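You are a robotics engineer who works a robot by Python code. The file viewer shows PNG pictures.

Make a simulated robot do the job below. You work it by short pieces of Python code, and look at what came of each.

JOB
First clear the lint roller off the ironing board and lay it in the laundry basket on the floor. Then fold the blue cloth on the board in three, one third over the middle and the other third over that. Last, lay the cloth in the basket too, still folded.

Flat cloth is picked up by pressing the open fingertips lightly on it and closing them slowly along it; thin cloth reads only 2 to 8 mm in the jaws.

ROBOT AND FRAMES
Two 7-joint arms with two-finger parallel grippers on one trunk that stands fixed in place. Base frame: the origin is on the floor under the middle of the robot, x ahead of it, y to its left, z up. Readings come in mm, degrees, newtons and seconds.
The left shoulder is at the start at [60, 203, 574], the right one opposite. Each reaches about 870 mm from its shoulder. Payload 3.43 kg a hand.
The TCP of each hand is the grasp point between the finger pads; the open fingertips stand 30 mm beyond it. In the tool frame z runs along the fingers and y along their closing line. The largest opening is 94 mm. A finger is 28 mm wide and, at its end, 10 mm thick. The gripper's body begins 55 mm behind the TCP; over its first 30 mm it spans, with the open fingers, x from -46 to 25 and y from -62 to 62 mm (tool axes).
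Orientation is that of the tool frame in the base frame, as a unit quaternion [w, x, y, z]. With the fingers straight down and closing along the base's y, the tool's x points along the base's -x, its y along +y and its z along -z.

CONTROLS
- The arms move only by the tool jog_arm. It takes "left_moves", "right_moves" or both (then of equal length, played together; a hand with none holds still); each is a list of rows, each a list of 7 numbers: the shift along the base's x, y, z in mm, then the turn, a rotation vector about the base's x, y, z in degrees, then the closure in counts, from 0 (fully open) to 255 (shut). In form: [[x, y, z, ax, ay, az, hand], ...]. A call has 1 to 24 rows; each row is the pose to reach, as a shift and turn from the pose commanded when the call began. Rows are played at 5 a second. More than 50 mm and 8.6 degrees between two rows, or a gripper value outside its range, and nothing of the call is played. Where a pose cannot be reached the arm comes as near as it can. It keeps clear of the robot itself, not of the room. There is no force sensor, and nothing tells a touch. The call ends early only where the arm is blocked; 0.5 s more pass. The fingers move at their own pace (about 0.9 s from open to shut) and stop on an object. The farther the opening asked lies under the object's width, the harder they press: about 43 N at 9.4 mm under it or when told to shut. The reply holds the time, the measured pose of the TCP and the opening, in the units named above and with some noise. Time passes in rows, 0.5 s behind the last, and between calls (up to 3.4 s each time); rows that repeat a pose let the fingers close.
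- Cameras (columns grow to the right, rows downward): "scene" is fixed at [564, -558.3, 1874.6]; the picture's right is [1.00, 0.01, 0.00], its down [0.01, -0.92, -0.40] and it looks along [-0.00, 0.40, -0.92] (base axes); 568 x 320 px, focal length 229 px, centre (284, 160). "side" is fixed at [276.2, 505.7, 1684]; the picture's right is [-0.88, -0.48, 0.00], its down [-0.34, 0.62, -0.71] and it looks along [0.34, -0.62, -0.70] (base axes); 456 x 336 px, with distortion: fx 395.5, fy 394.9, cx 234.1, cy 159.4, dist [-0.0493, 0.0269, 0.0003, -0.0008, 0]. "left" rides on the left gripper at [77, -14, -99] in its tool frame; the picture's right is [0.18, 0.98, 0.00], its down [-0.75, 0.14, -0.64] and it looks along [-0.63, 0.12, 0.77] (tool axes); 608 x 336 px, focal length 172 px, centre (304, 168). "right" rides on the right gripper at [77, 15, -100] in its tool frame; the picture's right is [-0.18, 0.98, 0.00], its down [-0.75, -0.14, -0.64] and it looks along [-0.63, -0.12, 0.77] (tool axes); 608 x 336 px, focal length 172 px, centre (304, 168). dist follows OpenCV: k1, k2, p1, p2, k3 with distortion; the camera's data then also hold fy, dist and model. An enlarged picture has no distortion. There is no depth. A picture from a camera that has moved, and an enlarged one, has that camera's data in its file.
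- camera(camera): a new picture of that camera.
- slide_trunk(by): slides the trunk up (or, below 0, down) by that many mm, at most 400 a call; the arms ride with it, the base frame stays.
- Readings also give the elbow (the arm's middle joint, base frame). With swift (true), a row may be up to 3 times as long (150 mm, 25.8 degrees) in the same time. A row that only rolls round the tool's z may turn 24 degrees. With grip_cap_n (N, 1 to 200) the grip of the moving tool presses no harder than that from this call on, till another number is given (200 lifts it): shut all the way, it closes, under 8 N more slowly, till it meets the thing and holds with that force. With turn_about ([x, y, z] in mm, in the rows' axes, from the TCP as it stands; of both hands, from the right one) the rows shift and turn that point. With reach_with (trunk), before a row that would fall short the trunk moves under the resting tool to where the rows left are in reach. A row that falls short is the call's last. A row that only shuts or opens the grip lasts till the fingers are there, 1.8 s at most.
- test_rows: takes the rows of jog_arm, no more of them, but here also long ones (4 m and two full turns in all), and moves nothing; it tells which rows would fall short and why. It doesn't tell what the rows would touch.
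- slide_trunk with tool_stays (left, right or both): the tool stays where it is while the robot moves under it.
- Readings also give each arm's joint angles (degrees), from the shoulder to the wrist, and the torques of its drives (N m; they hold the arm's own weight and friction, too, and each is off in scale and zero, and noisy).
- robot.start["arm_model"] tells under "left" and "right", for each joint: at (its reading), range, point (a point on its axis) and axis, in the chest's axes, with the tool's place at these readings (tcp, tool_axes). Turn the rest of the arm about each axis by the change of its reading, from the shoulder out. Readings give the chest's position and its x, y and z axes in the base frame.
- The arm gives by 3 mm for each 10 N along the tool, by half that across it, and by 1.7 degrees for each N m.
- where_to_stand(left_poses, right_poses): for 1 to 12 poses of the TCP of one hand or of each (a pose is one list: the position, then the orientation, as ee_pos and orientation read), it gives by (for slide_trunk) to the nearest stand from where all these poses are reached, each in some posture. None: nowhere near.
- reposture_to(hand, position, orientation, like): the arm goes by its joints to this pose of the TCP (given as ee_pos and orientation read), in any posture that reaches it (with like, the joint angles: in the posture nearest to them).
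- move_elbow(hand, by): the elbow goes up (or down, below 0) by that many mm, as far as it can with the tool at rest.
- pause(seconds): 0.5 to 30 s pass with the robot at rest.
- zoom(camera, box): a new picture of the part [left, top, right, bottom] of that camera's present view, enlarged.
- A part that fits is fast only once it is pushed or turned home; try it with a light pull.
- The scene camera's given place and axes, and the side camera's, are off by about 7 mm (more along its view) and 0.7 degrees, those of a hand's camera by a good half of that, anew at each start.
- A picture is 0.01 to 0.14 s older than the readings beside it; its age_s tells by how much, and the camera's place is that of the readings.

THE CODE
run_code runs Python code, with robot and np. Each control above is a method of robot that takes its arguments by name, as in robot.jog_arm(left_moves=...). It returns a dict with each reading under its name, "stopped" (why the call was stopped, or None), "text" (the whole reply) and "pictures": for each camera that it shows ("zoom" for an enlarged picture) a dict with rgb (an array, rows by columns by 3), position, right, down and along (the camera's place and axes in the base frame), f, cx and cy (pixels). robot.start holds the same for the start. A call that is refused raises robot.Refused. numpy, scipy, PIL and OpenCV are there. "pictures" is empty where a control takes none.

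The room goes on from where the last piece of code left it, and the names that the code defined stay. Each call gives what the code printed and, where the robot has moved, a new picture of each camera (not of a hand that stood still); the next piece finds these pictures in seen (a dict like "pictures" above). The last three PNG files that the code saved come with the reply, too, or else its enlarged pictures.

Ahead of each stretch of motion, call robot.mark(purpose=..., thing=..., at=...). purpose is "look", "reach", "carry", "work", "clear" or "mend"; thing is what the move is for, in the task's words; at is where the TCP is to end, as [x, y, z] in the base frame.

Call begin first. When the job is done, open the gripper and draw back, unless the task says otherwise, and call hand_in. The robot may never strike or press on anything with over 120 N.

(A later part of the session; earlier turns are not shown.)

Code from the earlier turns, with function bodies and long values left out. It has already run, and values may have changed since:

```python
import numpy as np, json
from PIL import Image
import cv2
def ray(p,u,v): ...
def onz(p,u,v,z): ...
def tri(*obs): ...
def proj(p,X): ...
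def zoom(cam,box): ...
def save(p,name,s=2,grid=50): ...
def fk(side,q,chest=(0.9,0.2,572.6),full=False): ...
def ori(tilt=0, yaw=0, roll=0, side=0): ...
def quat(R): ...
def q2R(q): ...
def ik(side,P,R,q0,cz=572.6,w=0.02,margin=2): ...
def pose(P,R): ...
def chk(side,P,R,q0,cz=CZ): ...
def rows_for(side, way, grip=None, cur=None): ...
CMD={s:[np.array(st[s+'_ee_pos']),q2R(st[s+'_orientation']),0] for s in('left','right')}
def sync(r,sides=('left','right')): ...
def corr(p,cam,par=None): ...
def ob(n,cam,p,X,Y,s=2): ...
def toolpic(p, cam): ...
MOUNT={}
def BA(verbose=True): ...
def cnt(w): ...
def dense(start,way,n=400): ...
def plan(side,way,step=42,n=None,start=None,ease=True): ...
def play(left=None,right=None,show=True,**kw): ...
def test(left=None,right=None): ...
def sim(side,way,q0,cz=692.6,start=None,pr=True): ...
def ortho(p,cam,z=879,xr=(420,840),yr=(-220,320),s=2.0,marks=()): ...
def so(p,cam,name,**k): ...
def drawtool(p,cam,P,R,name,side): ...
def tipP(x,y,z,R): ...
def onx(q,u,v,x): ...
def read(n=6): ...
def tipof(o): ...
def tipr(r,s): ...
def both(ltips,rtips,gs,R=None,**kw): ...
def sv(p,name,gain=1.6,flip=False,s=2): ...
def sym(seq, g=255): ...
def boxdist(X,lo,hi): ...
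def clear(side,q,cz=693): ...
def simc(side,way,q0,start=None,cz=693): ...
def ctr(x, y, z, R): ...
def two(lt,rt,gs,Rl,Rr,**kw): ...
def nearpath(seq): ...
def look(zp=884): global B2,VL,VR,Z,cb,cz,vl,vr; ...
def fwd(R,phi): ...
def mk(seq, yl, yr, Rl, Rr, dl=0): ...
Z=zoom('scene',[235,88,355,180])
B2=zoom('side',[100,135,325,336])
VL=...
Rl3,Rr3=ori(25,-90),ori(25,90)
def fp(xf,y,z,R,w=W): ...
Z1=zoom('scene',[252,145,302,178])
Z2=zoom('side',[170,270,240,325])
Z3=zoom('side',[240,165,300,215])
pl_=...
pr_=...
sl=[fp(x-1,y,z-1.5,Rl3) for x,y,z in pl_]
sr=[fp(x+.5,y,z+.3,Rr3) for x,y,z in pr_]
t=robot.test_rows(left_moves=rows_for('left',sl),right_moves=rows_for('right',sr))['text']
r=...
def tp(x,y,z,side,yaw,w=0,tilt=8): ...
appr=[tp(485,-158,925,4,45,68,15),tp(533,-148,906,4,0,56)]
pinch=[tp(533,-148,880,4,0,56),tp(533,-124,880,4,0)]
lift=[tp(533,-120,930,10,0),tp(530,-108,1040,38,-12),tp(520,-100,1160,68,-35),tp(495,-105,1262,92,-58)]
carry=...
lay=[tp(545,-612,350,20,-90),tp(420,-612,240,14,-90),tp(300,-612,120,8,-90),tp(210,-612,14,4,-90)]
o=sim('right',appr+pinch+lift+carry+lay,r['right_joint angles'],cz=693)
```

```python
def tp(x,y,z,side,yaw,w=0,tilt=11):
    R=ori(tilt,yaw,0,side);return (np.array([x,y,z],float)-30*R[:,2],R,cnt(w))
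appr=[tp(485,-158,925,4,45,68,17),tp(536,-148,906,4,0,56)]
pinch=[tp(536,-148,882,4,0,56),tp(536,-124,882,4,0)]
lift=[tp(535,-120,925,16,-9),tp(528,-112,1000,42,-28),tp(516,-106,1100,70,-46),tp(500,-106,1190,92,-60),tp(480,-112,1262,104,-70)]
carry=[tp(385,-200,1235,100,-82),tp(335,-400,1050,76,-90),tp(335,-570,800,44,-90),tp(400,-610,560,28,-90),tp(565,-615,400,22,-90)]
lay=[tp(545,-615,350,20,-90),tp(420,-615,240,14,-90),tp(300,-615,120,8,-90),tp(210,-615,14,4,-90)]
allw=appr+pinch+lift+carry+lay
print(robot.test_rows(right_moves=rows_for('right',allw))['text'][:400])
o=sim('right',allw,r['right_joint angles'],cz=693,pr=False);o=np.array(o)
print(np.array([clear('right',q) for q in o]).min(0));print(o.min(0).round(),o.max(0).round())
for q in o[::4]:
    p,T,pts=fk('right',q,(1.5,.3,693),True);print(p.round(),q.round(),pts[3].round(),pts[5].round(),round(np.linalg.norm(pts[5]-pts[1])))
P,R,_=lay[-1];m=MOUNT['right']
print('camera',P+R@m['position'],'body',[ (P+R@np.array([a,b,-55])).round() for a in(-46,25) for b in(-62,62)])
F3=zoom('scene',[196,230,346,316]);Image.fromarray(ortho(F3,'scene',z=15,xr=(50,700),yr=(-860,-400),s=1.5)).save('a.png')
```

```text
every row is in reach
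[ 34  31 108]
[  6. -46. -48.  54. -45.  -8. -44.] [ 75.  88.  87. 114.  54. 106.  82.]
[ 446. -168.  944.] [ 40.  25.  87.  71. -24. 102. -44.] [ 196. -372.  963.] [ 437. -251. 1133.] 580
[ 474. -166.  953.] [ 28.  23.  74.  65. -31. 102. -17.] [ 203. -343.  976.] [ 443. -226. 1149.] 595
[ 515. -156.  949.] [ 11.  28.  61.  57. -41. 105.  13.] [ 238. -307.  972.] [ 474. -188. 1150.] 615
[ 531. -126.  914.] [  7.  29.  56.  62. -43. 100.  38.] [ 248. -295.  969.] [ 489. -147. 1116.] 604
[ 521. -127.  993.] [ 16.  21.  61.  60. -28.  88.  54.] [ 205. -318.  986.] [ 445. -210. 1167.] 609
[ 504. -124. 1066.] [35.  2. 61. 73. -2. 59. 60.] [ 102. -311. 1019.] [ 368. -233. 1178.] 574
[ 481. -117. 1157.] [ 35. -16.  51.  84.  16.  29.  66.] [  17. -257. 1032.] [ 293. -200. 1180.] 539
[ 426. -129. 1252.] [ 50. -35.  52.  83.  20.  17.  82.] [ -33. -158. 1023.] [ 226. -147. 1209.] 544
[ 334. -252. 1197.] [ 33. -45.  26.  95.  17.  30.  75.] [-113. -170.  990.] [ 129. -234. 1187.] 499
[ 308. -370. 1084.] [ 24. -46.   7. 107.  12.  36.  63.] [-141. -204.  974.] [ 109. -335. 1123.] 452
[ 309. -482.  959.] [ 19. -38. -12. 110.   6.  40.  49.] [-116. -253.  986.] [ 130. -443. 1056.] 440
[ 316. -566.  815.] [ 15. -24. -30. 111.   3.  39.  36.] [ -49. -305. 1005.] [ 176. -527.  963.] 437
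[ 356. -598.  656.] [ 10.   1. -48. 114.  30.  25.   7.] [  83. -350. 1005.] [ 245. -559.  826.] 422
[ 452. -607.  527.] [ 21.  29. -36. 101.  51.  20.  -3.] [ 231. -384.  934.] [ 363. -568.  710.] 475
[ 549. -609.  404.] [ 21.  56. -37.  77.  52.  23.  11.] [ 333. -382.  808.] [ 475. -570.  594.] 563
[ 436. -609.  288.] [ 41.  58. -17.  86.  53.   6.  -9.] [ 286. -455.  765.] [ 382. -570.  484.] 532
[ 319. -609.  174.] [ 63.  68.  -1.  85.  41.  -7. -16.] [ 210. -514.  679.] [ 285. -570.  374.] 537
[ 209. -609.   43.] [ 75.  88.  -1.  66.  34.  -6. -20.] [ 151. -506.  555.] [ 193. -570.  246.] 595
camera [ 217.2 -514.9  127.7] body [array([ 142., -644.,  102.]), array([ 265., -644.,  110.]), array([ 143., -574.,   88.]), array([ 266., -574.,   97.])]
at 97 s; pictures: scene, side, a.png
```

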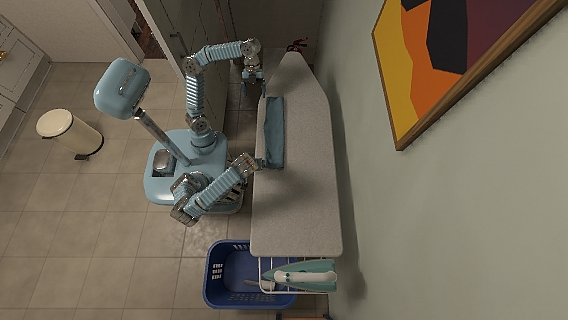

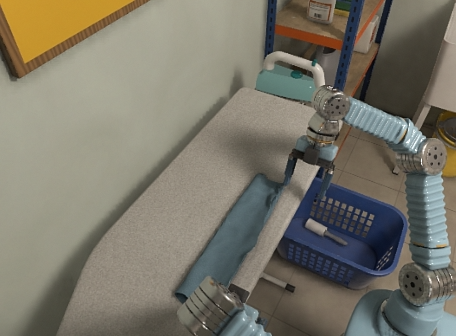

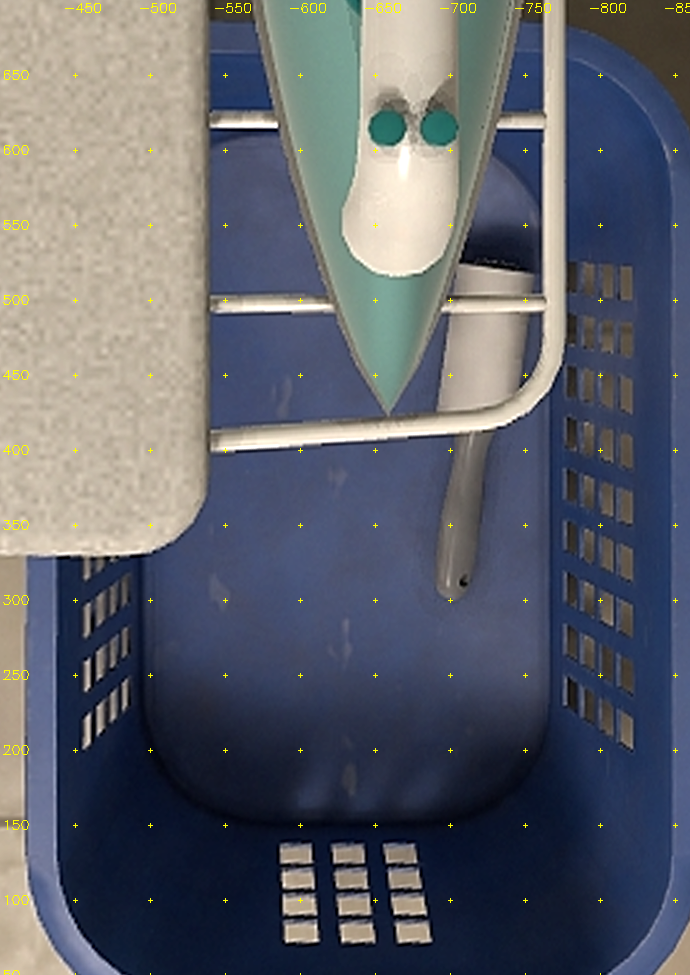

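```python
wl=[(np.array([385,235,965.]),ori(24,-75),cnt(90)),(np.array([325,245,985.]),ori(22,-45),0)]
appr=[tp(487,-158,928,4,45,68,18),tp(536,-149,912,4,0,58)]
t=robot.test_rows(left_moves=rows_for('left',wl),right_moves=rows_for('right',appr))['text'];print(t[:300])
if t.startswith('every'):
    robot.mark(purpose='reach',thing='blue cloth',at=pinch[0][0].tolist())
    r=play(left=plan('left',wl,n=13),right=plan('right',appr,n=13));r8=r
    VR=zoom('right',[170,30,440,180]);save(VR,'b.png');B3=zoom('side',[225,150,305,215]);sv(B3,'c.png')
```

```text
every row is in reach
left pos [325.0, 245.1, 986.9] err [0.  0.1 1.9] rot [ 0.1 -0.  -0.1] w 92.8 
  q [52.5, -26.5, 37.4, 85.0, 16.2, 99.6, -58.6] tq [-1.62, -1.54, 1.08, -6.58, 0.32, -0.1, 0.01] elbow [-0.1, 204.5, 1034.8]
right pos [531.3, -151.3, 940.8] err [ 1.  -0.2 -0.6] rot [ 0.  -0.1 -0.2] w 58.9 
  q [3.1, 29.5, 52.7, 53.0, -44.5, 106.5, 31.2] tq [-6.67, -12.03, 4.28, -3.02, -0.06, -0.32, -0.1] elbow [250.3, -283.6, 970.3]
t 100.2 chest [1.9, 0.5, 692.5]
at 100 s; pictures: scene, right, left, side, b.png, c.png
```

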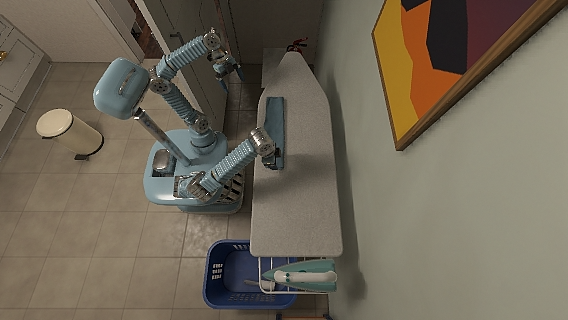

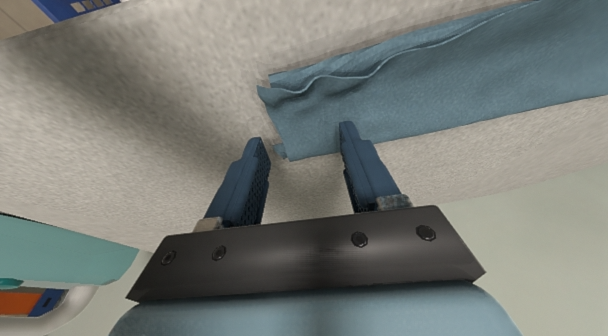

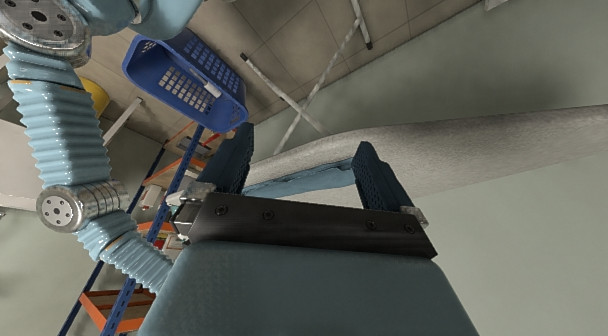

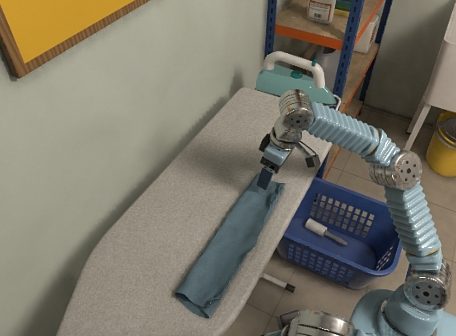

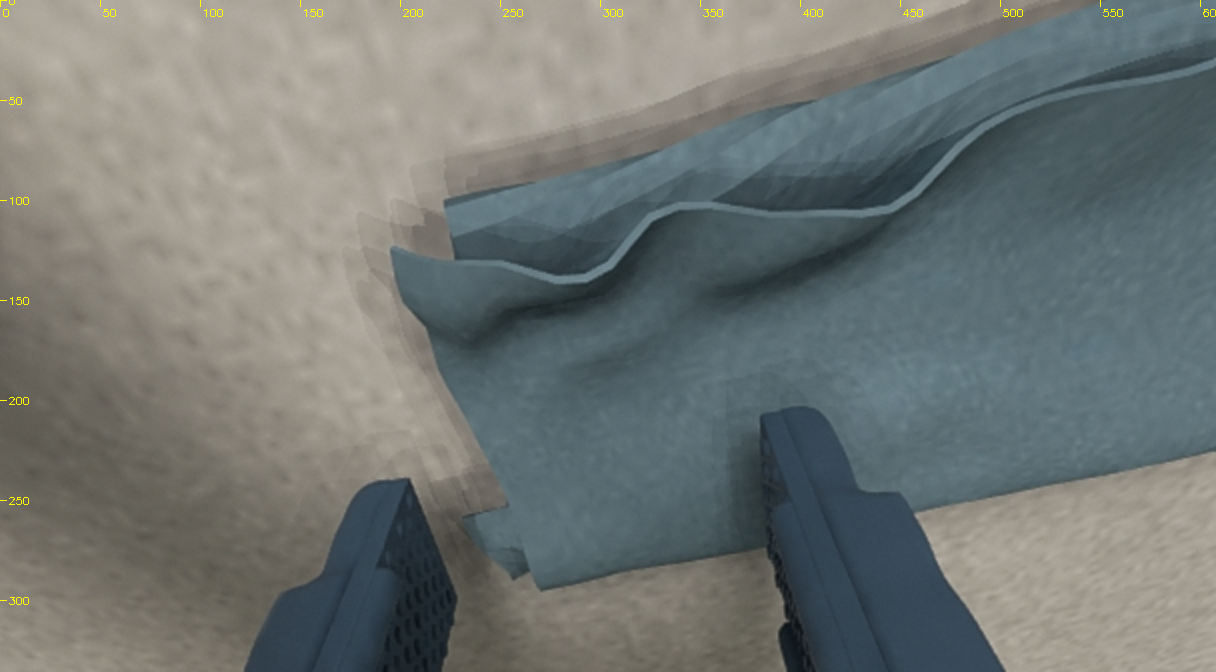

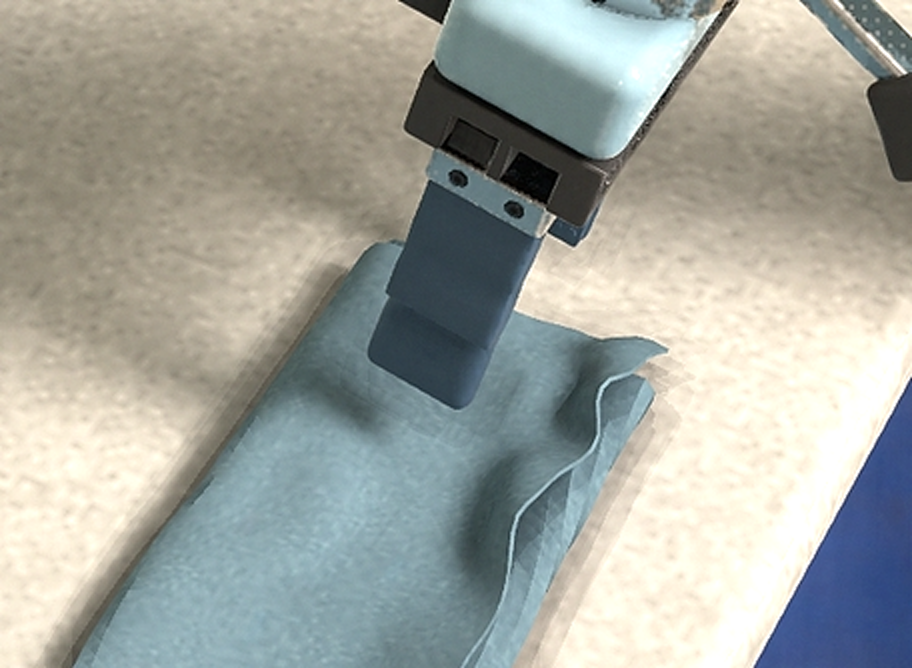

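```python
vr=corr(VR,'right');print([onz(vr,X/2,Y/2,886).round() for X,Y in((440,368),(470,420),(500,485),(462,517))])
rows=[tp(533.5,-148.5,z,5,0,59) for z in(900,890,884,881.3)]
r=play(right=rows)
Rm=q2R(r['right_orientation']);print([(np.array(r['right_ee_pos'])+Rm@np.array([13.5,sg*29.5,30])) for sg in(-1,1)])
VR=zoom('right',[210,70,400,175]);sv(VR,'b.png',1.3,flip=True)
```

```text
[array([ 517., -170.,  886.]), array([ 529., -169.,  886.]), array([ 546., -168.,  886.]), array([ 553., -178.,  886.])]
right pos [527.8, -151.4, 915.0] err [ 0.  -0.3  4.4] rot [-0.4 -0.4 -0.1] w 58.7 
  q [10.7, 27.2, 56.5, 63.3, -42.2, 99.7, 33.7] tq [-5.04, -7.46, 2.02, -1.24, 0.5, 1.11, 0.09] elbow [238.2, -308.5, 970.6]
t 101.2 chest [2.4, 0.7, 692.9]
[array([ 520.4, -178.2,  880.7]), array([ 520.5, -119.4,  885.4])]
at 101 s; pictures: scene, right, side, b.png
```

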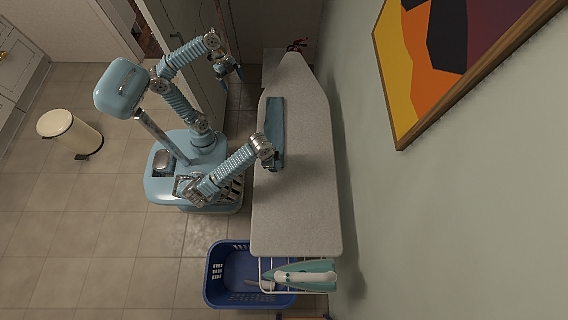

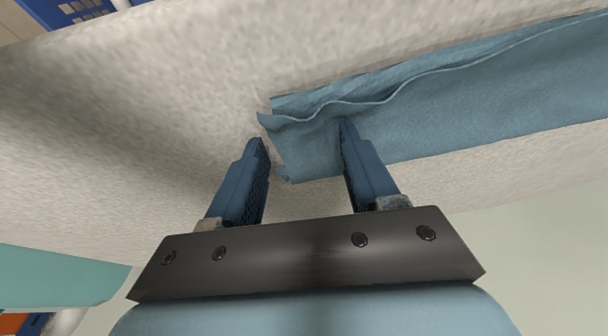

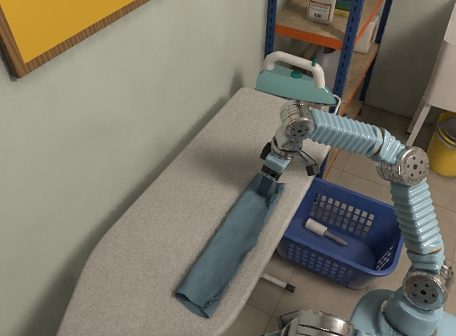

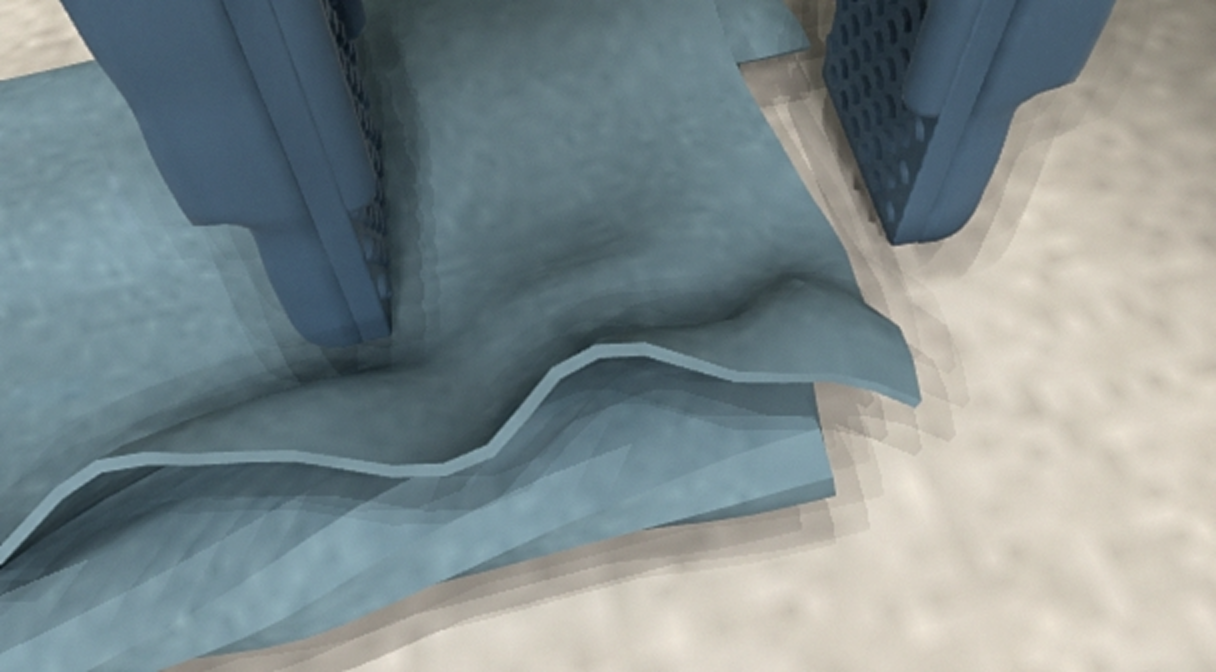

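```python
ws=[52.5,46,39.5,33,26.5,20,13.5,7,0]
rows=[tp(533.5,-148.5+min(25.5,(59-w)/2),881.8,5,0,w) for w in ws]
r=play(right=rows)
VR=zoom('right',[210,70,400,175]);sv(VR,'b.png',1.3,flip=True);B3=zoom('side',[225,160,305,225]);sv(B3,'c.png');Z1=zoom('scene',[252,140,302,175]);sv(Z1,'a.png')
```

```text
right pos [528.1, -126.6, 912.4] err [ 0.3 -1.   1.3] rot [ 0.1 -0.  -0.1] w 4.8 
  q [6.8, 28.8, 55.6, 62.5, -42.7, 100.1, 36.6] tq [-7.35, -8.14, 4.07, -1.73, 0.68, -0.58, -0.02] elbow [246.4, -293.7, 968.6]
t 103.1 chest [2.3, 0.4, 692.6]
at 103 s; pictures: scene, right, side, b.png, c.png, a.png
```

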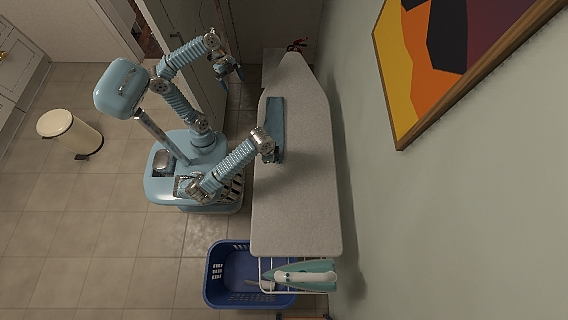

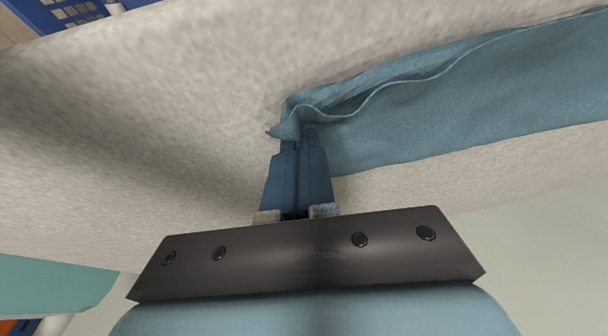

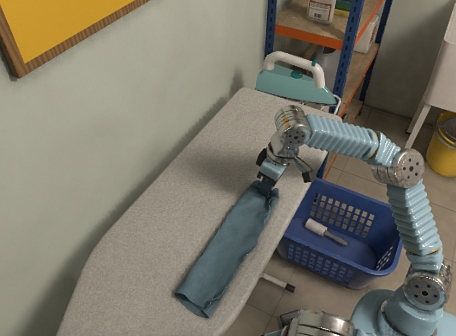

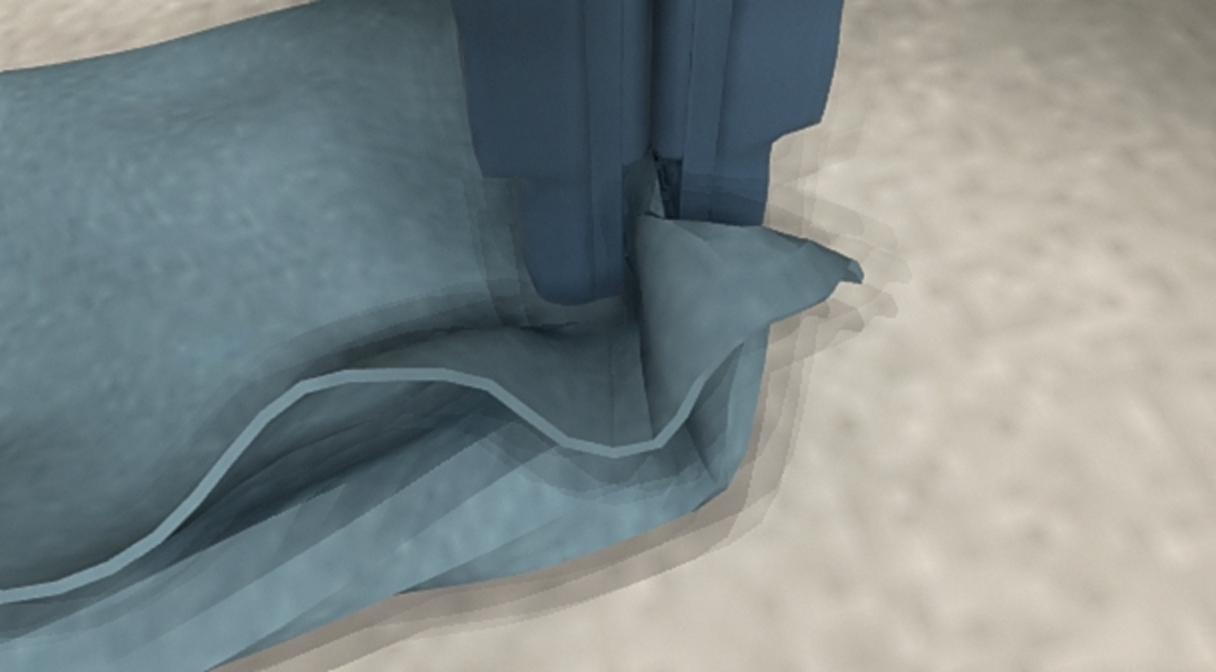

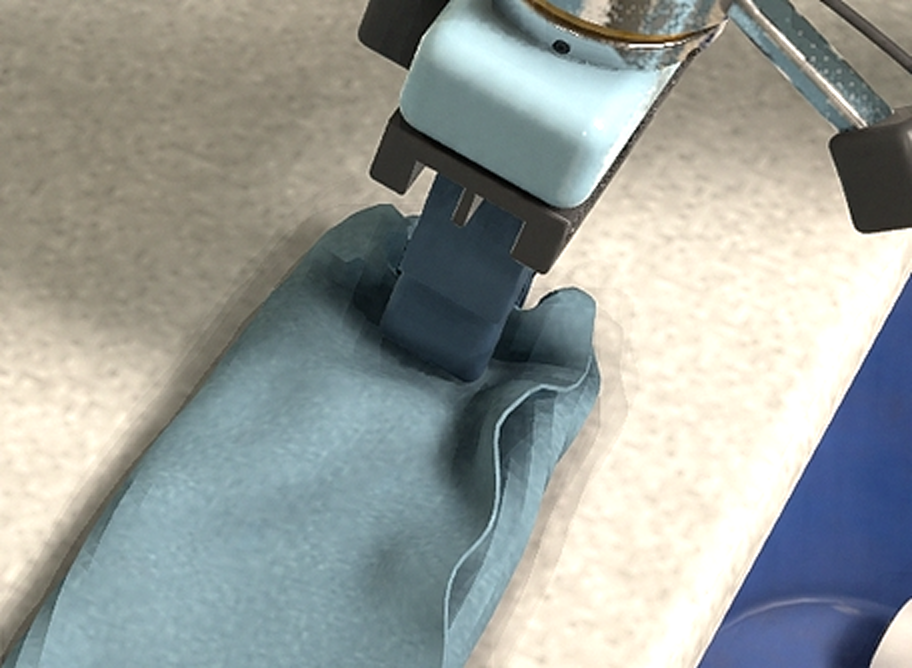

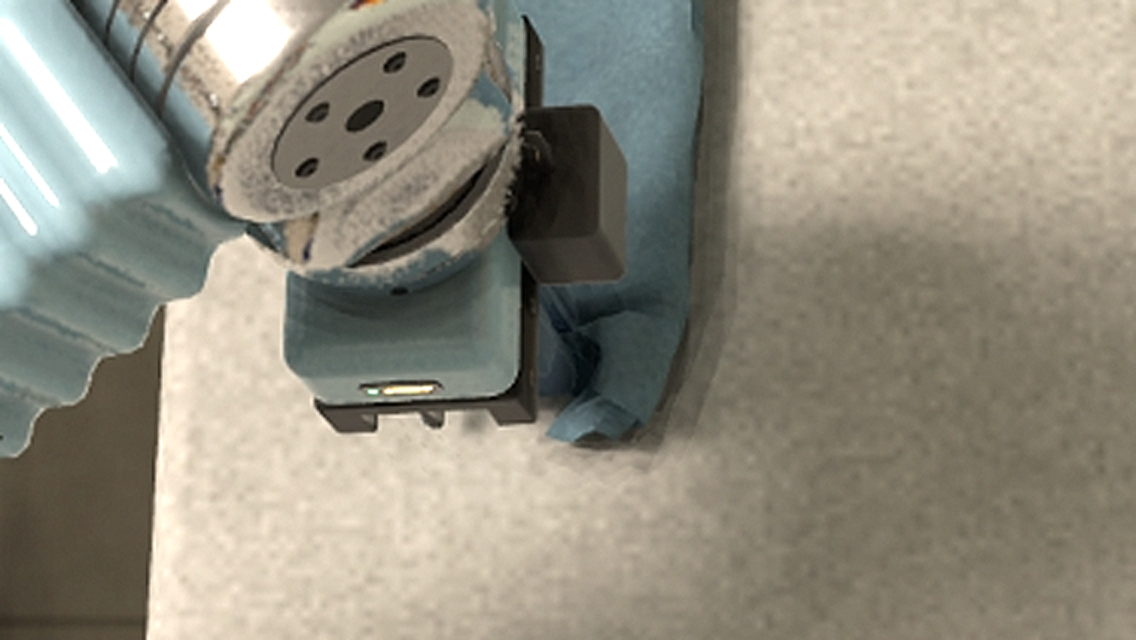

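```python
lift=[tp(533.5,-121,925,16,-9),tp(528,-112,1000,42,-28),tp(516,-106,1100,70,-46),tp(500,-106,1190,92,-60),tp(480,-112,1262,104,-70)]
robot.mark(purpose='carry',thing='blue cloth',at=tp(228,-608,14,4,-90)[0].tolist())
r=play(right=plan('right',lift[:2],step=24))
def look2(sb,cb_):
    global Z,B2,VR,VL
    Z=zoom('scene',sb);B2=zoom('side',cb_);VR=zoom('right',[110,0,490,210]);VL=zoom('left',[60,100,440,310])
    sv(Z,'a.png',1.3);sv(B2,'b.png',1.3)
    im=np.vstack([np.clip(V['rgb'].astype(float)*1.3,0,255).astype('u1')[::-1,::-1] for V in(VL,VR)]);Image.fromarray(cv2.resize(im,None,fx=1.5,fy=1.5,interpolation=cv2.INTER_CUBIC)).save('c.png')
look2([225,90,335,175],[150,120,340,325])
```

```text
right pos [512.1, -127.4, 1022.7] err [-1.6 -0.7  0.8] rot [ 0.3 -0.2 -0.1] w 4.5 
  q [24.6, 14.4, 63.0, 65.3, -18.7, 76.2, 60.4] tq [-5.03, -9.22, 4.22, -4.0, 0.25, -0.94, -0.06] elbow [163.6, -323.5, 995.0]
t 104.9 chest [0.9, -0.8, 693.4]
at 105 s; pictures: scene, right, side, a.png, b.png, c.png
```

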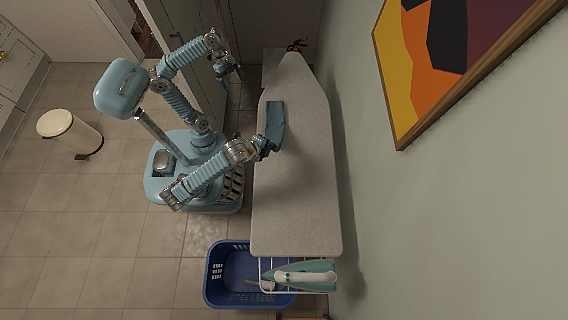

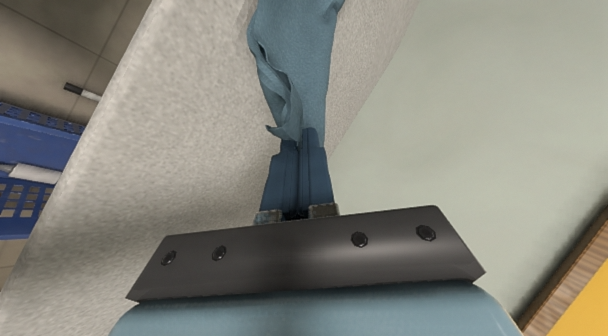

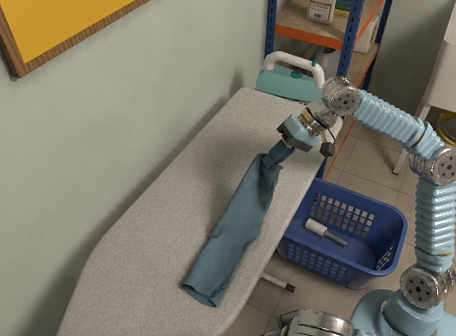

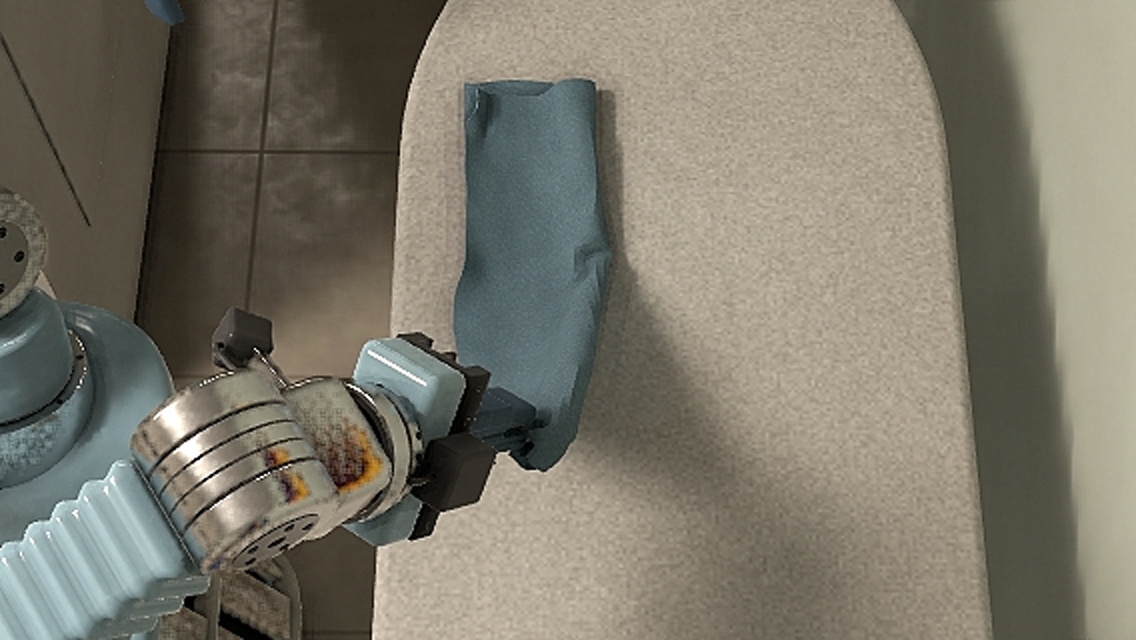

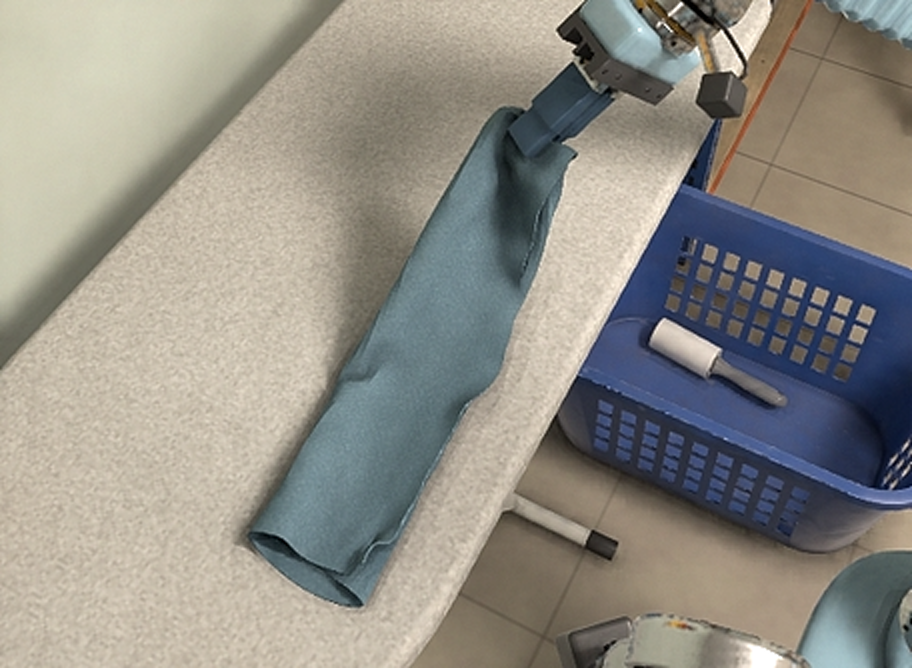

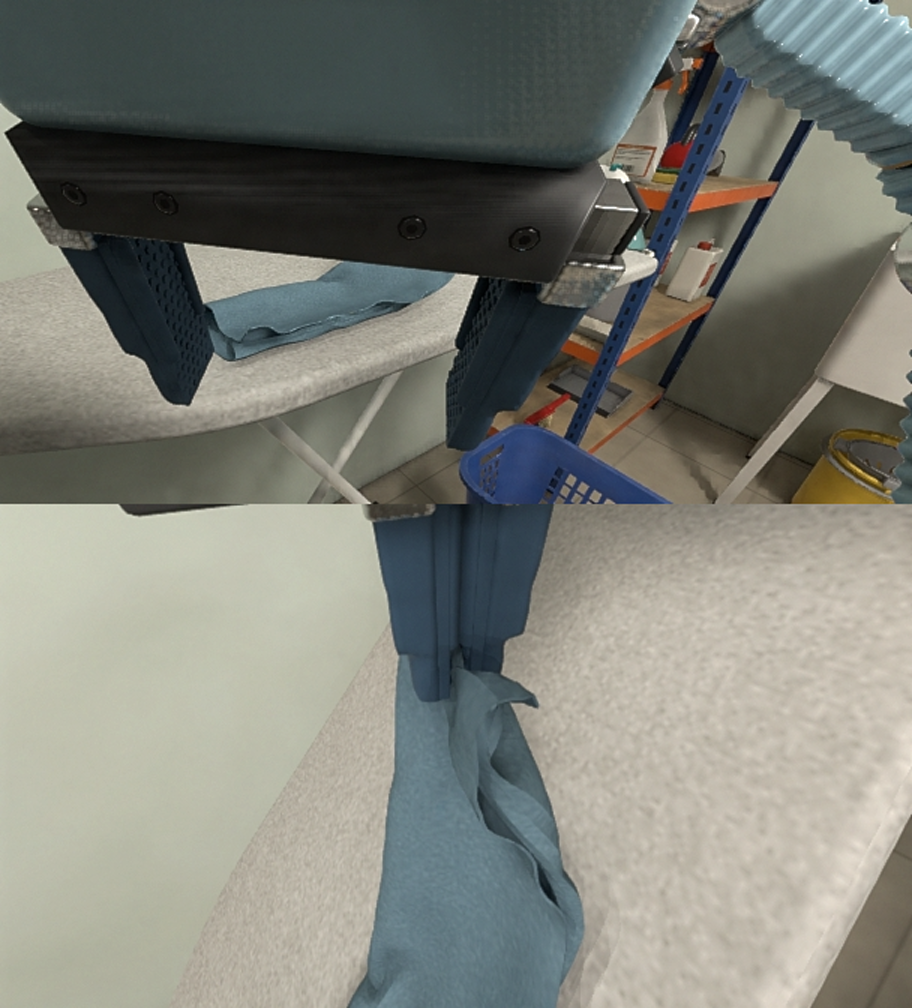

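```python
r=play(right=plan('right',lift[2:],step=24))
look2([215,70,335,185],[150,40,400,310])
```

```text
right pos [452.1, -114.8, 1252.9] err [ 0.9  1.6 -2. ] rot [ 0.1  0.1 -0.4] w 4.4 
  q [54.0, -31.8, 58.2, 80.9, 27.5, 14.0, 74.4] tq [-2.3, 0.38, -1.45, -5.28, 0.02, -1.35, -0.08] elbow [-14.8, -161.1, 1027.7]
t 107.8 chest [1.0, 0.8, 694.7]
at 108 s; pictures: scene, right, side, a.png, b.png, c.png
```

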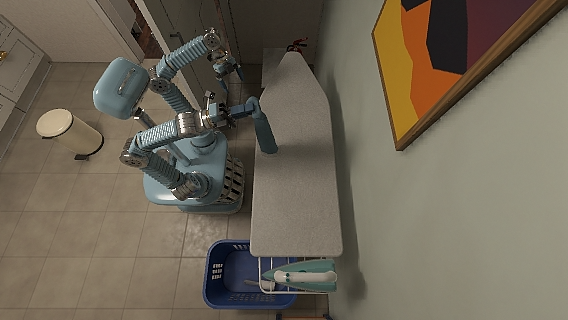

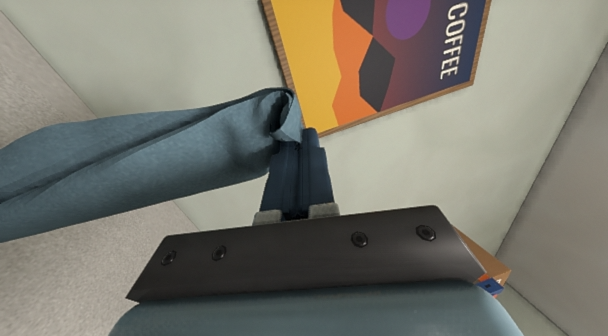

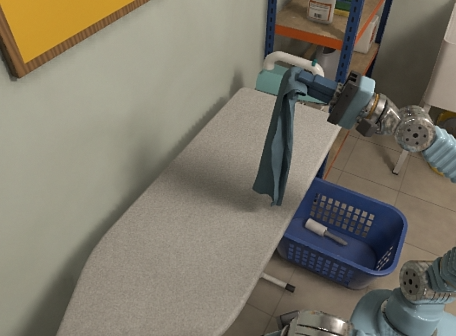

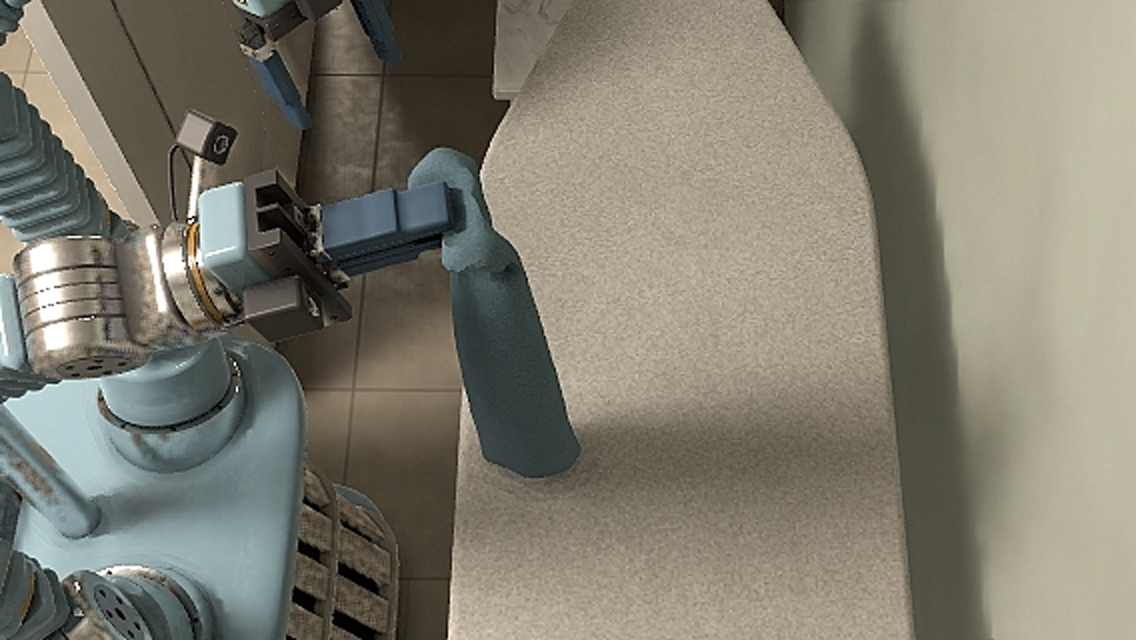

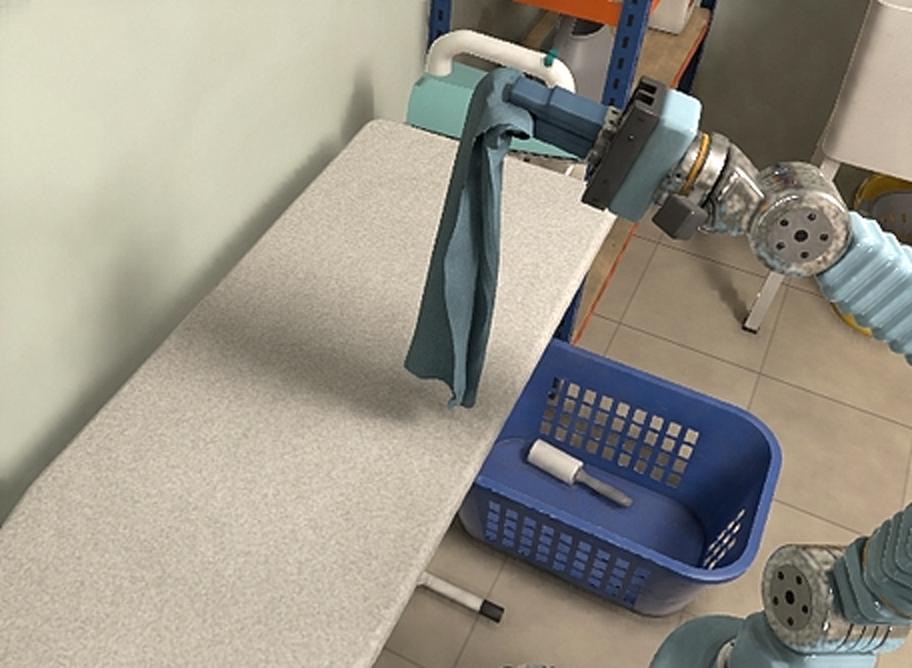

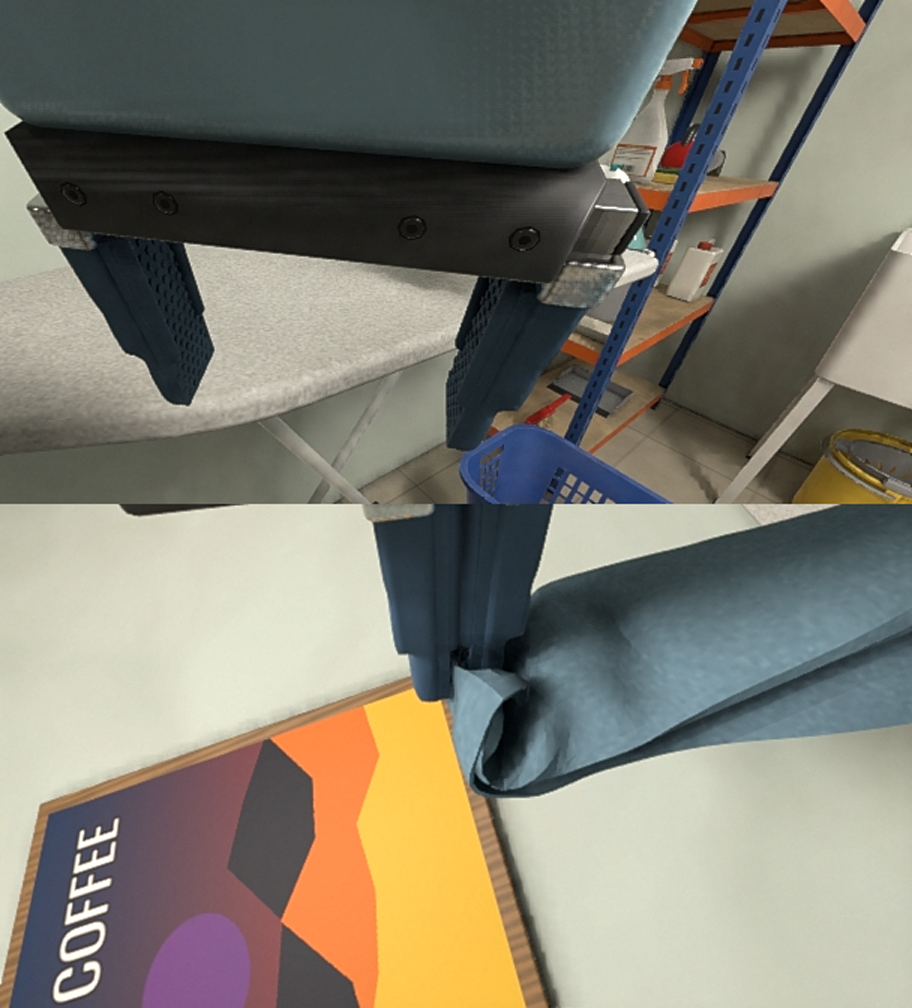

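```python
B4=zoom('side',[235,140,311,215]);Z4=zoom('scene',[245,125,295,160]);V5=zoom('right',[0,80,320,260])
sv(B4,'a.png');sv(Z4,'b.png');sv(V5,'c.png',1.3)
```

```text
at 111 s; pictures: a.png, b.png, c.png
```

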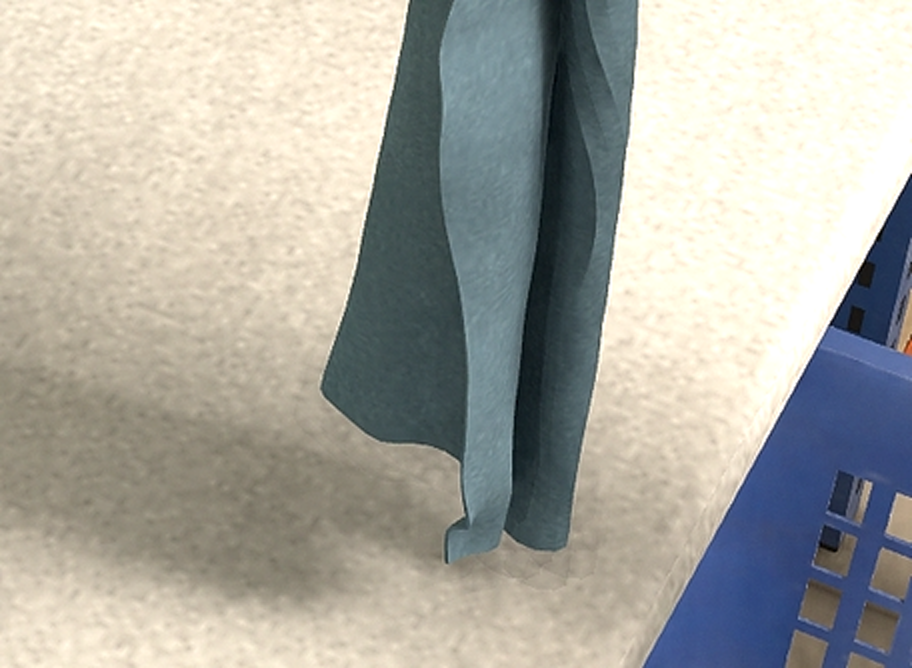

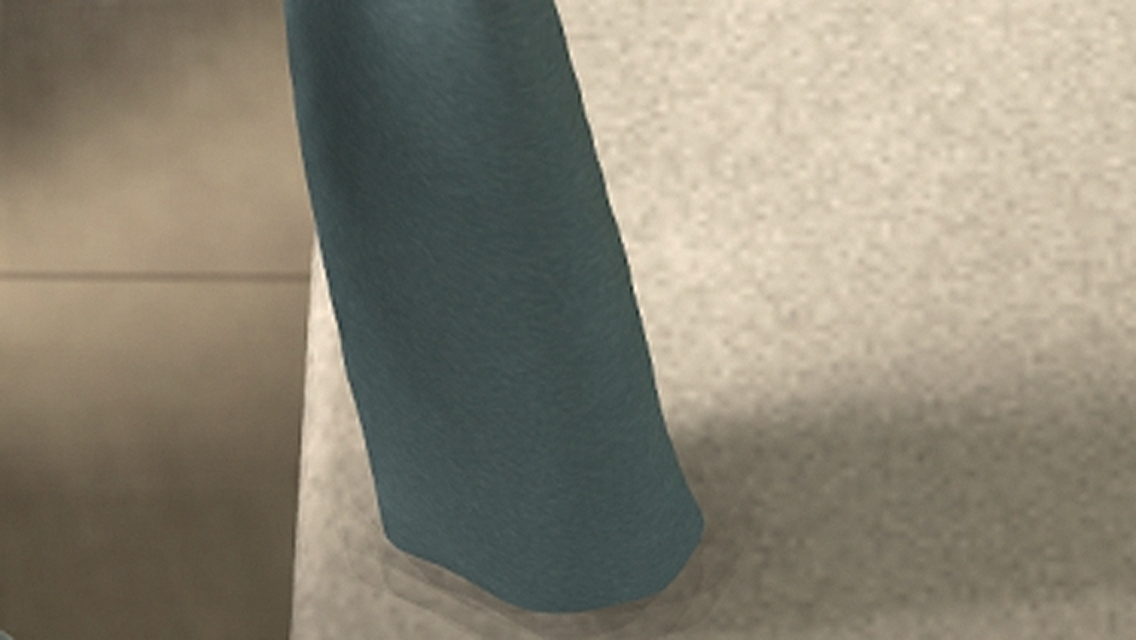

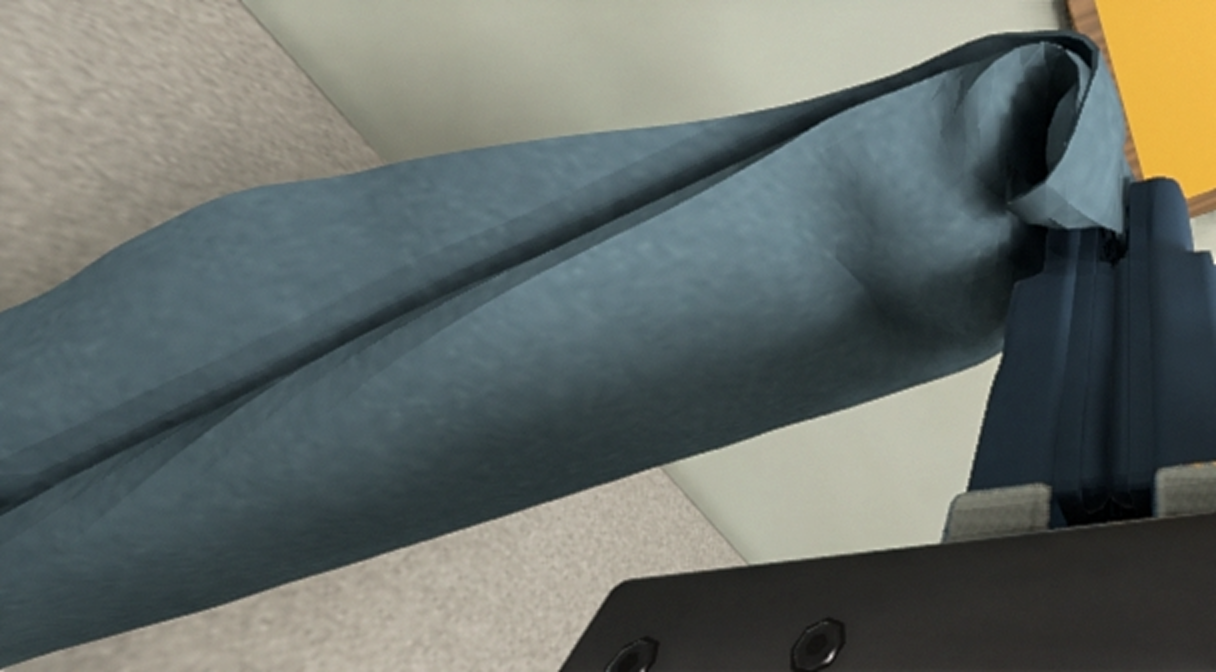

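```python
b4,z4=corr(B4,'side'),corr(Z4,'scene')
print('far fold',tri((b4,322/2,388/2),(z4,704/2,524/2)))
for z in(885,900):
    print(z,'side',[onz(b4,X/2,Y/2,z).round() for X,Y in((322,388),(380,440),(460,458),(447,562),(505,535),(568,548))])
    print(z,'scene',[onz(z4,X/2,Y/2,z).round() for X,Y in((704,524),(660,592),(550,610),(470,580),(388,540))])
carry=[tp(420,-150,1275,102,-78),tp(345,-270,1215,94,-88),tp(325,-420,1060,76,-90),tp(335,-570,850,50,-90)]
d=np.array([0,0,130.])
rest=[tp(400,-605,560,28,-90),tp(565,-608,410,22,-90),tp(545,-608,350,20,-90),tp(420,-608,240,14,-90),tp(300,-608,120,8,-90),tp(228,-608,14,4,-90)]
test(right=carry+[(p+d,R,g) for p,R,g in rest])
o=simc('right',carry,r['right_joint angles']);p,R,g=carry[-1]
o2=simc('right',rest,o[-1],start=(p-d,R,g),cz=563)
```

```text
far fold (array([ 547.7, -112.8,  920.6]), [0.3, 0.3])
885 side [array([ 561., -142.,  885.]), array([ 536., -132.,  885.]), array([ 512., -137.,  885.]), array([499., -99., 885.]), array([ 489., -116.,  885.]), array([ 471., -121.,  885.])]
885 scene [array([547., -96., 885.]), array([ 536., -116.,  885.]), array([ 508., -121.,  885.]), array([ 487., -113.,  885.]), array([ 466., -102.,  885.])]
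900 side [array([ 555., -130.,  900.]), array([ 531., -120.,  900.]), array([ 508., -125.,  900.]), array([495., -88., 900.]), array([ 485., -104.,  900.]), array([ 467., -109.,  900.])]
900 scene [array([ 547., -103.,  900.]), array([ 536., -122.,  900.]), array([ 509., -127.,  900.]), array([ 488., -119.,  900.]), array([ 467., -108.,  900.])]
every row is in reach
right min clearance forearm/elbow/camera [260 409 174] at [16 16 16] of 17 end q [ 19. -26. -26. 106.  10.  42.  33.]
right min clearance forearm/elbow/camera [ 87  89 162] at [8 9 1] of 23 end q [ 65.  66.  -9.  94.   1. -10.  23.]
at 111 s; pictures: scene, side
```

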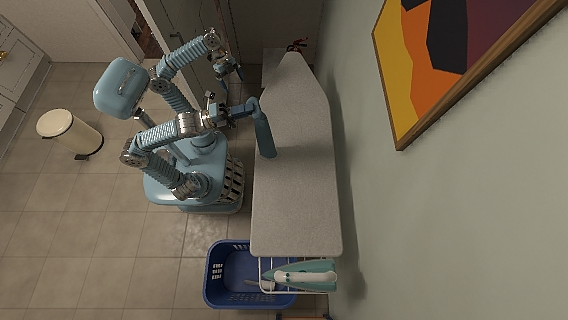

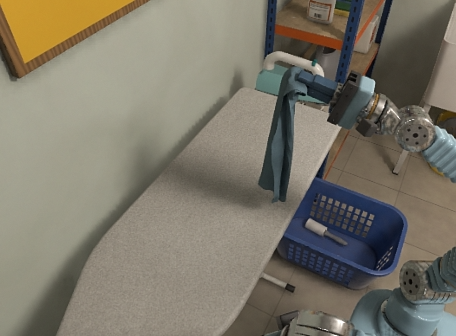

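```python
robot.mark(purpose='carry',thing='blue cloth',at=tp(228,-608,14,4,-90)[0].tolist())
pl=plan('right',carry,step=34);print(len(pl))
r=play(right=pl)
if not r['stopped']:
    r=robot.slide_trunk(by=-130);print(r['right_ee_pos'],r['right_grip_width'],r['chest position'])
    for s in CMD: CMD[s][0]=CMD[s][0]+[0,0,-130]
    look2([185,215,305,315],[270,110,430,290])
```

```text
22
right pos [313.0, -563.7, 869.4] err [0.6 0.6 0.5] rot [ 0.2  0.  -0.3] w 3.6 
  q [18.6, -26.2, -26.1, 106.8, 9.2, 41.5, 34.0] tq [0.95, -2.18, 4.08, -5.61, 0.31, -0.57, -0.02] elbow [-62.2, -288.9, 1006.8]
t 116.4 chest [1.2, -0.4, 693.6]
[313.1, -562.3, 739.1] 3.6 [0.8, 0.6, 562.6]
at 119 s; pictures: scene, right, left, side, a.png, b.png, c.png
```

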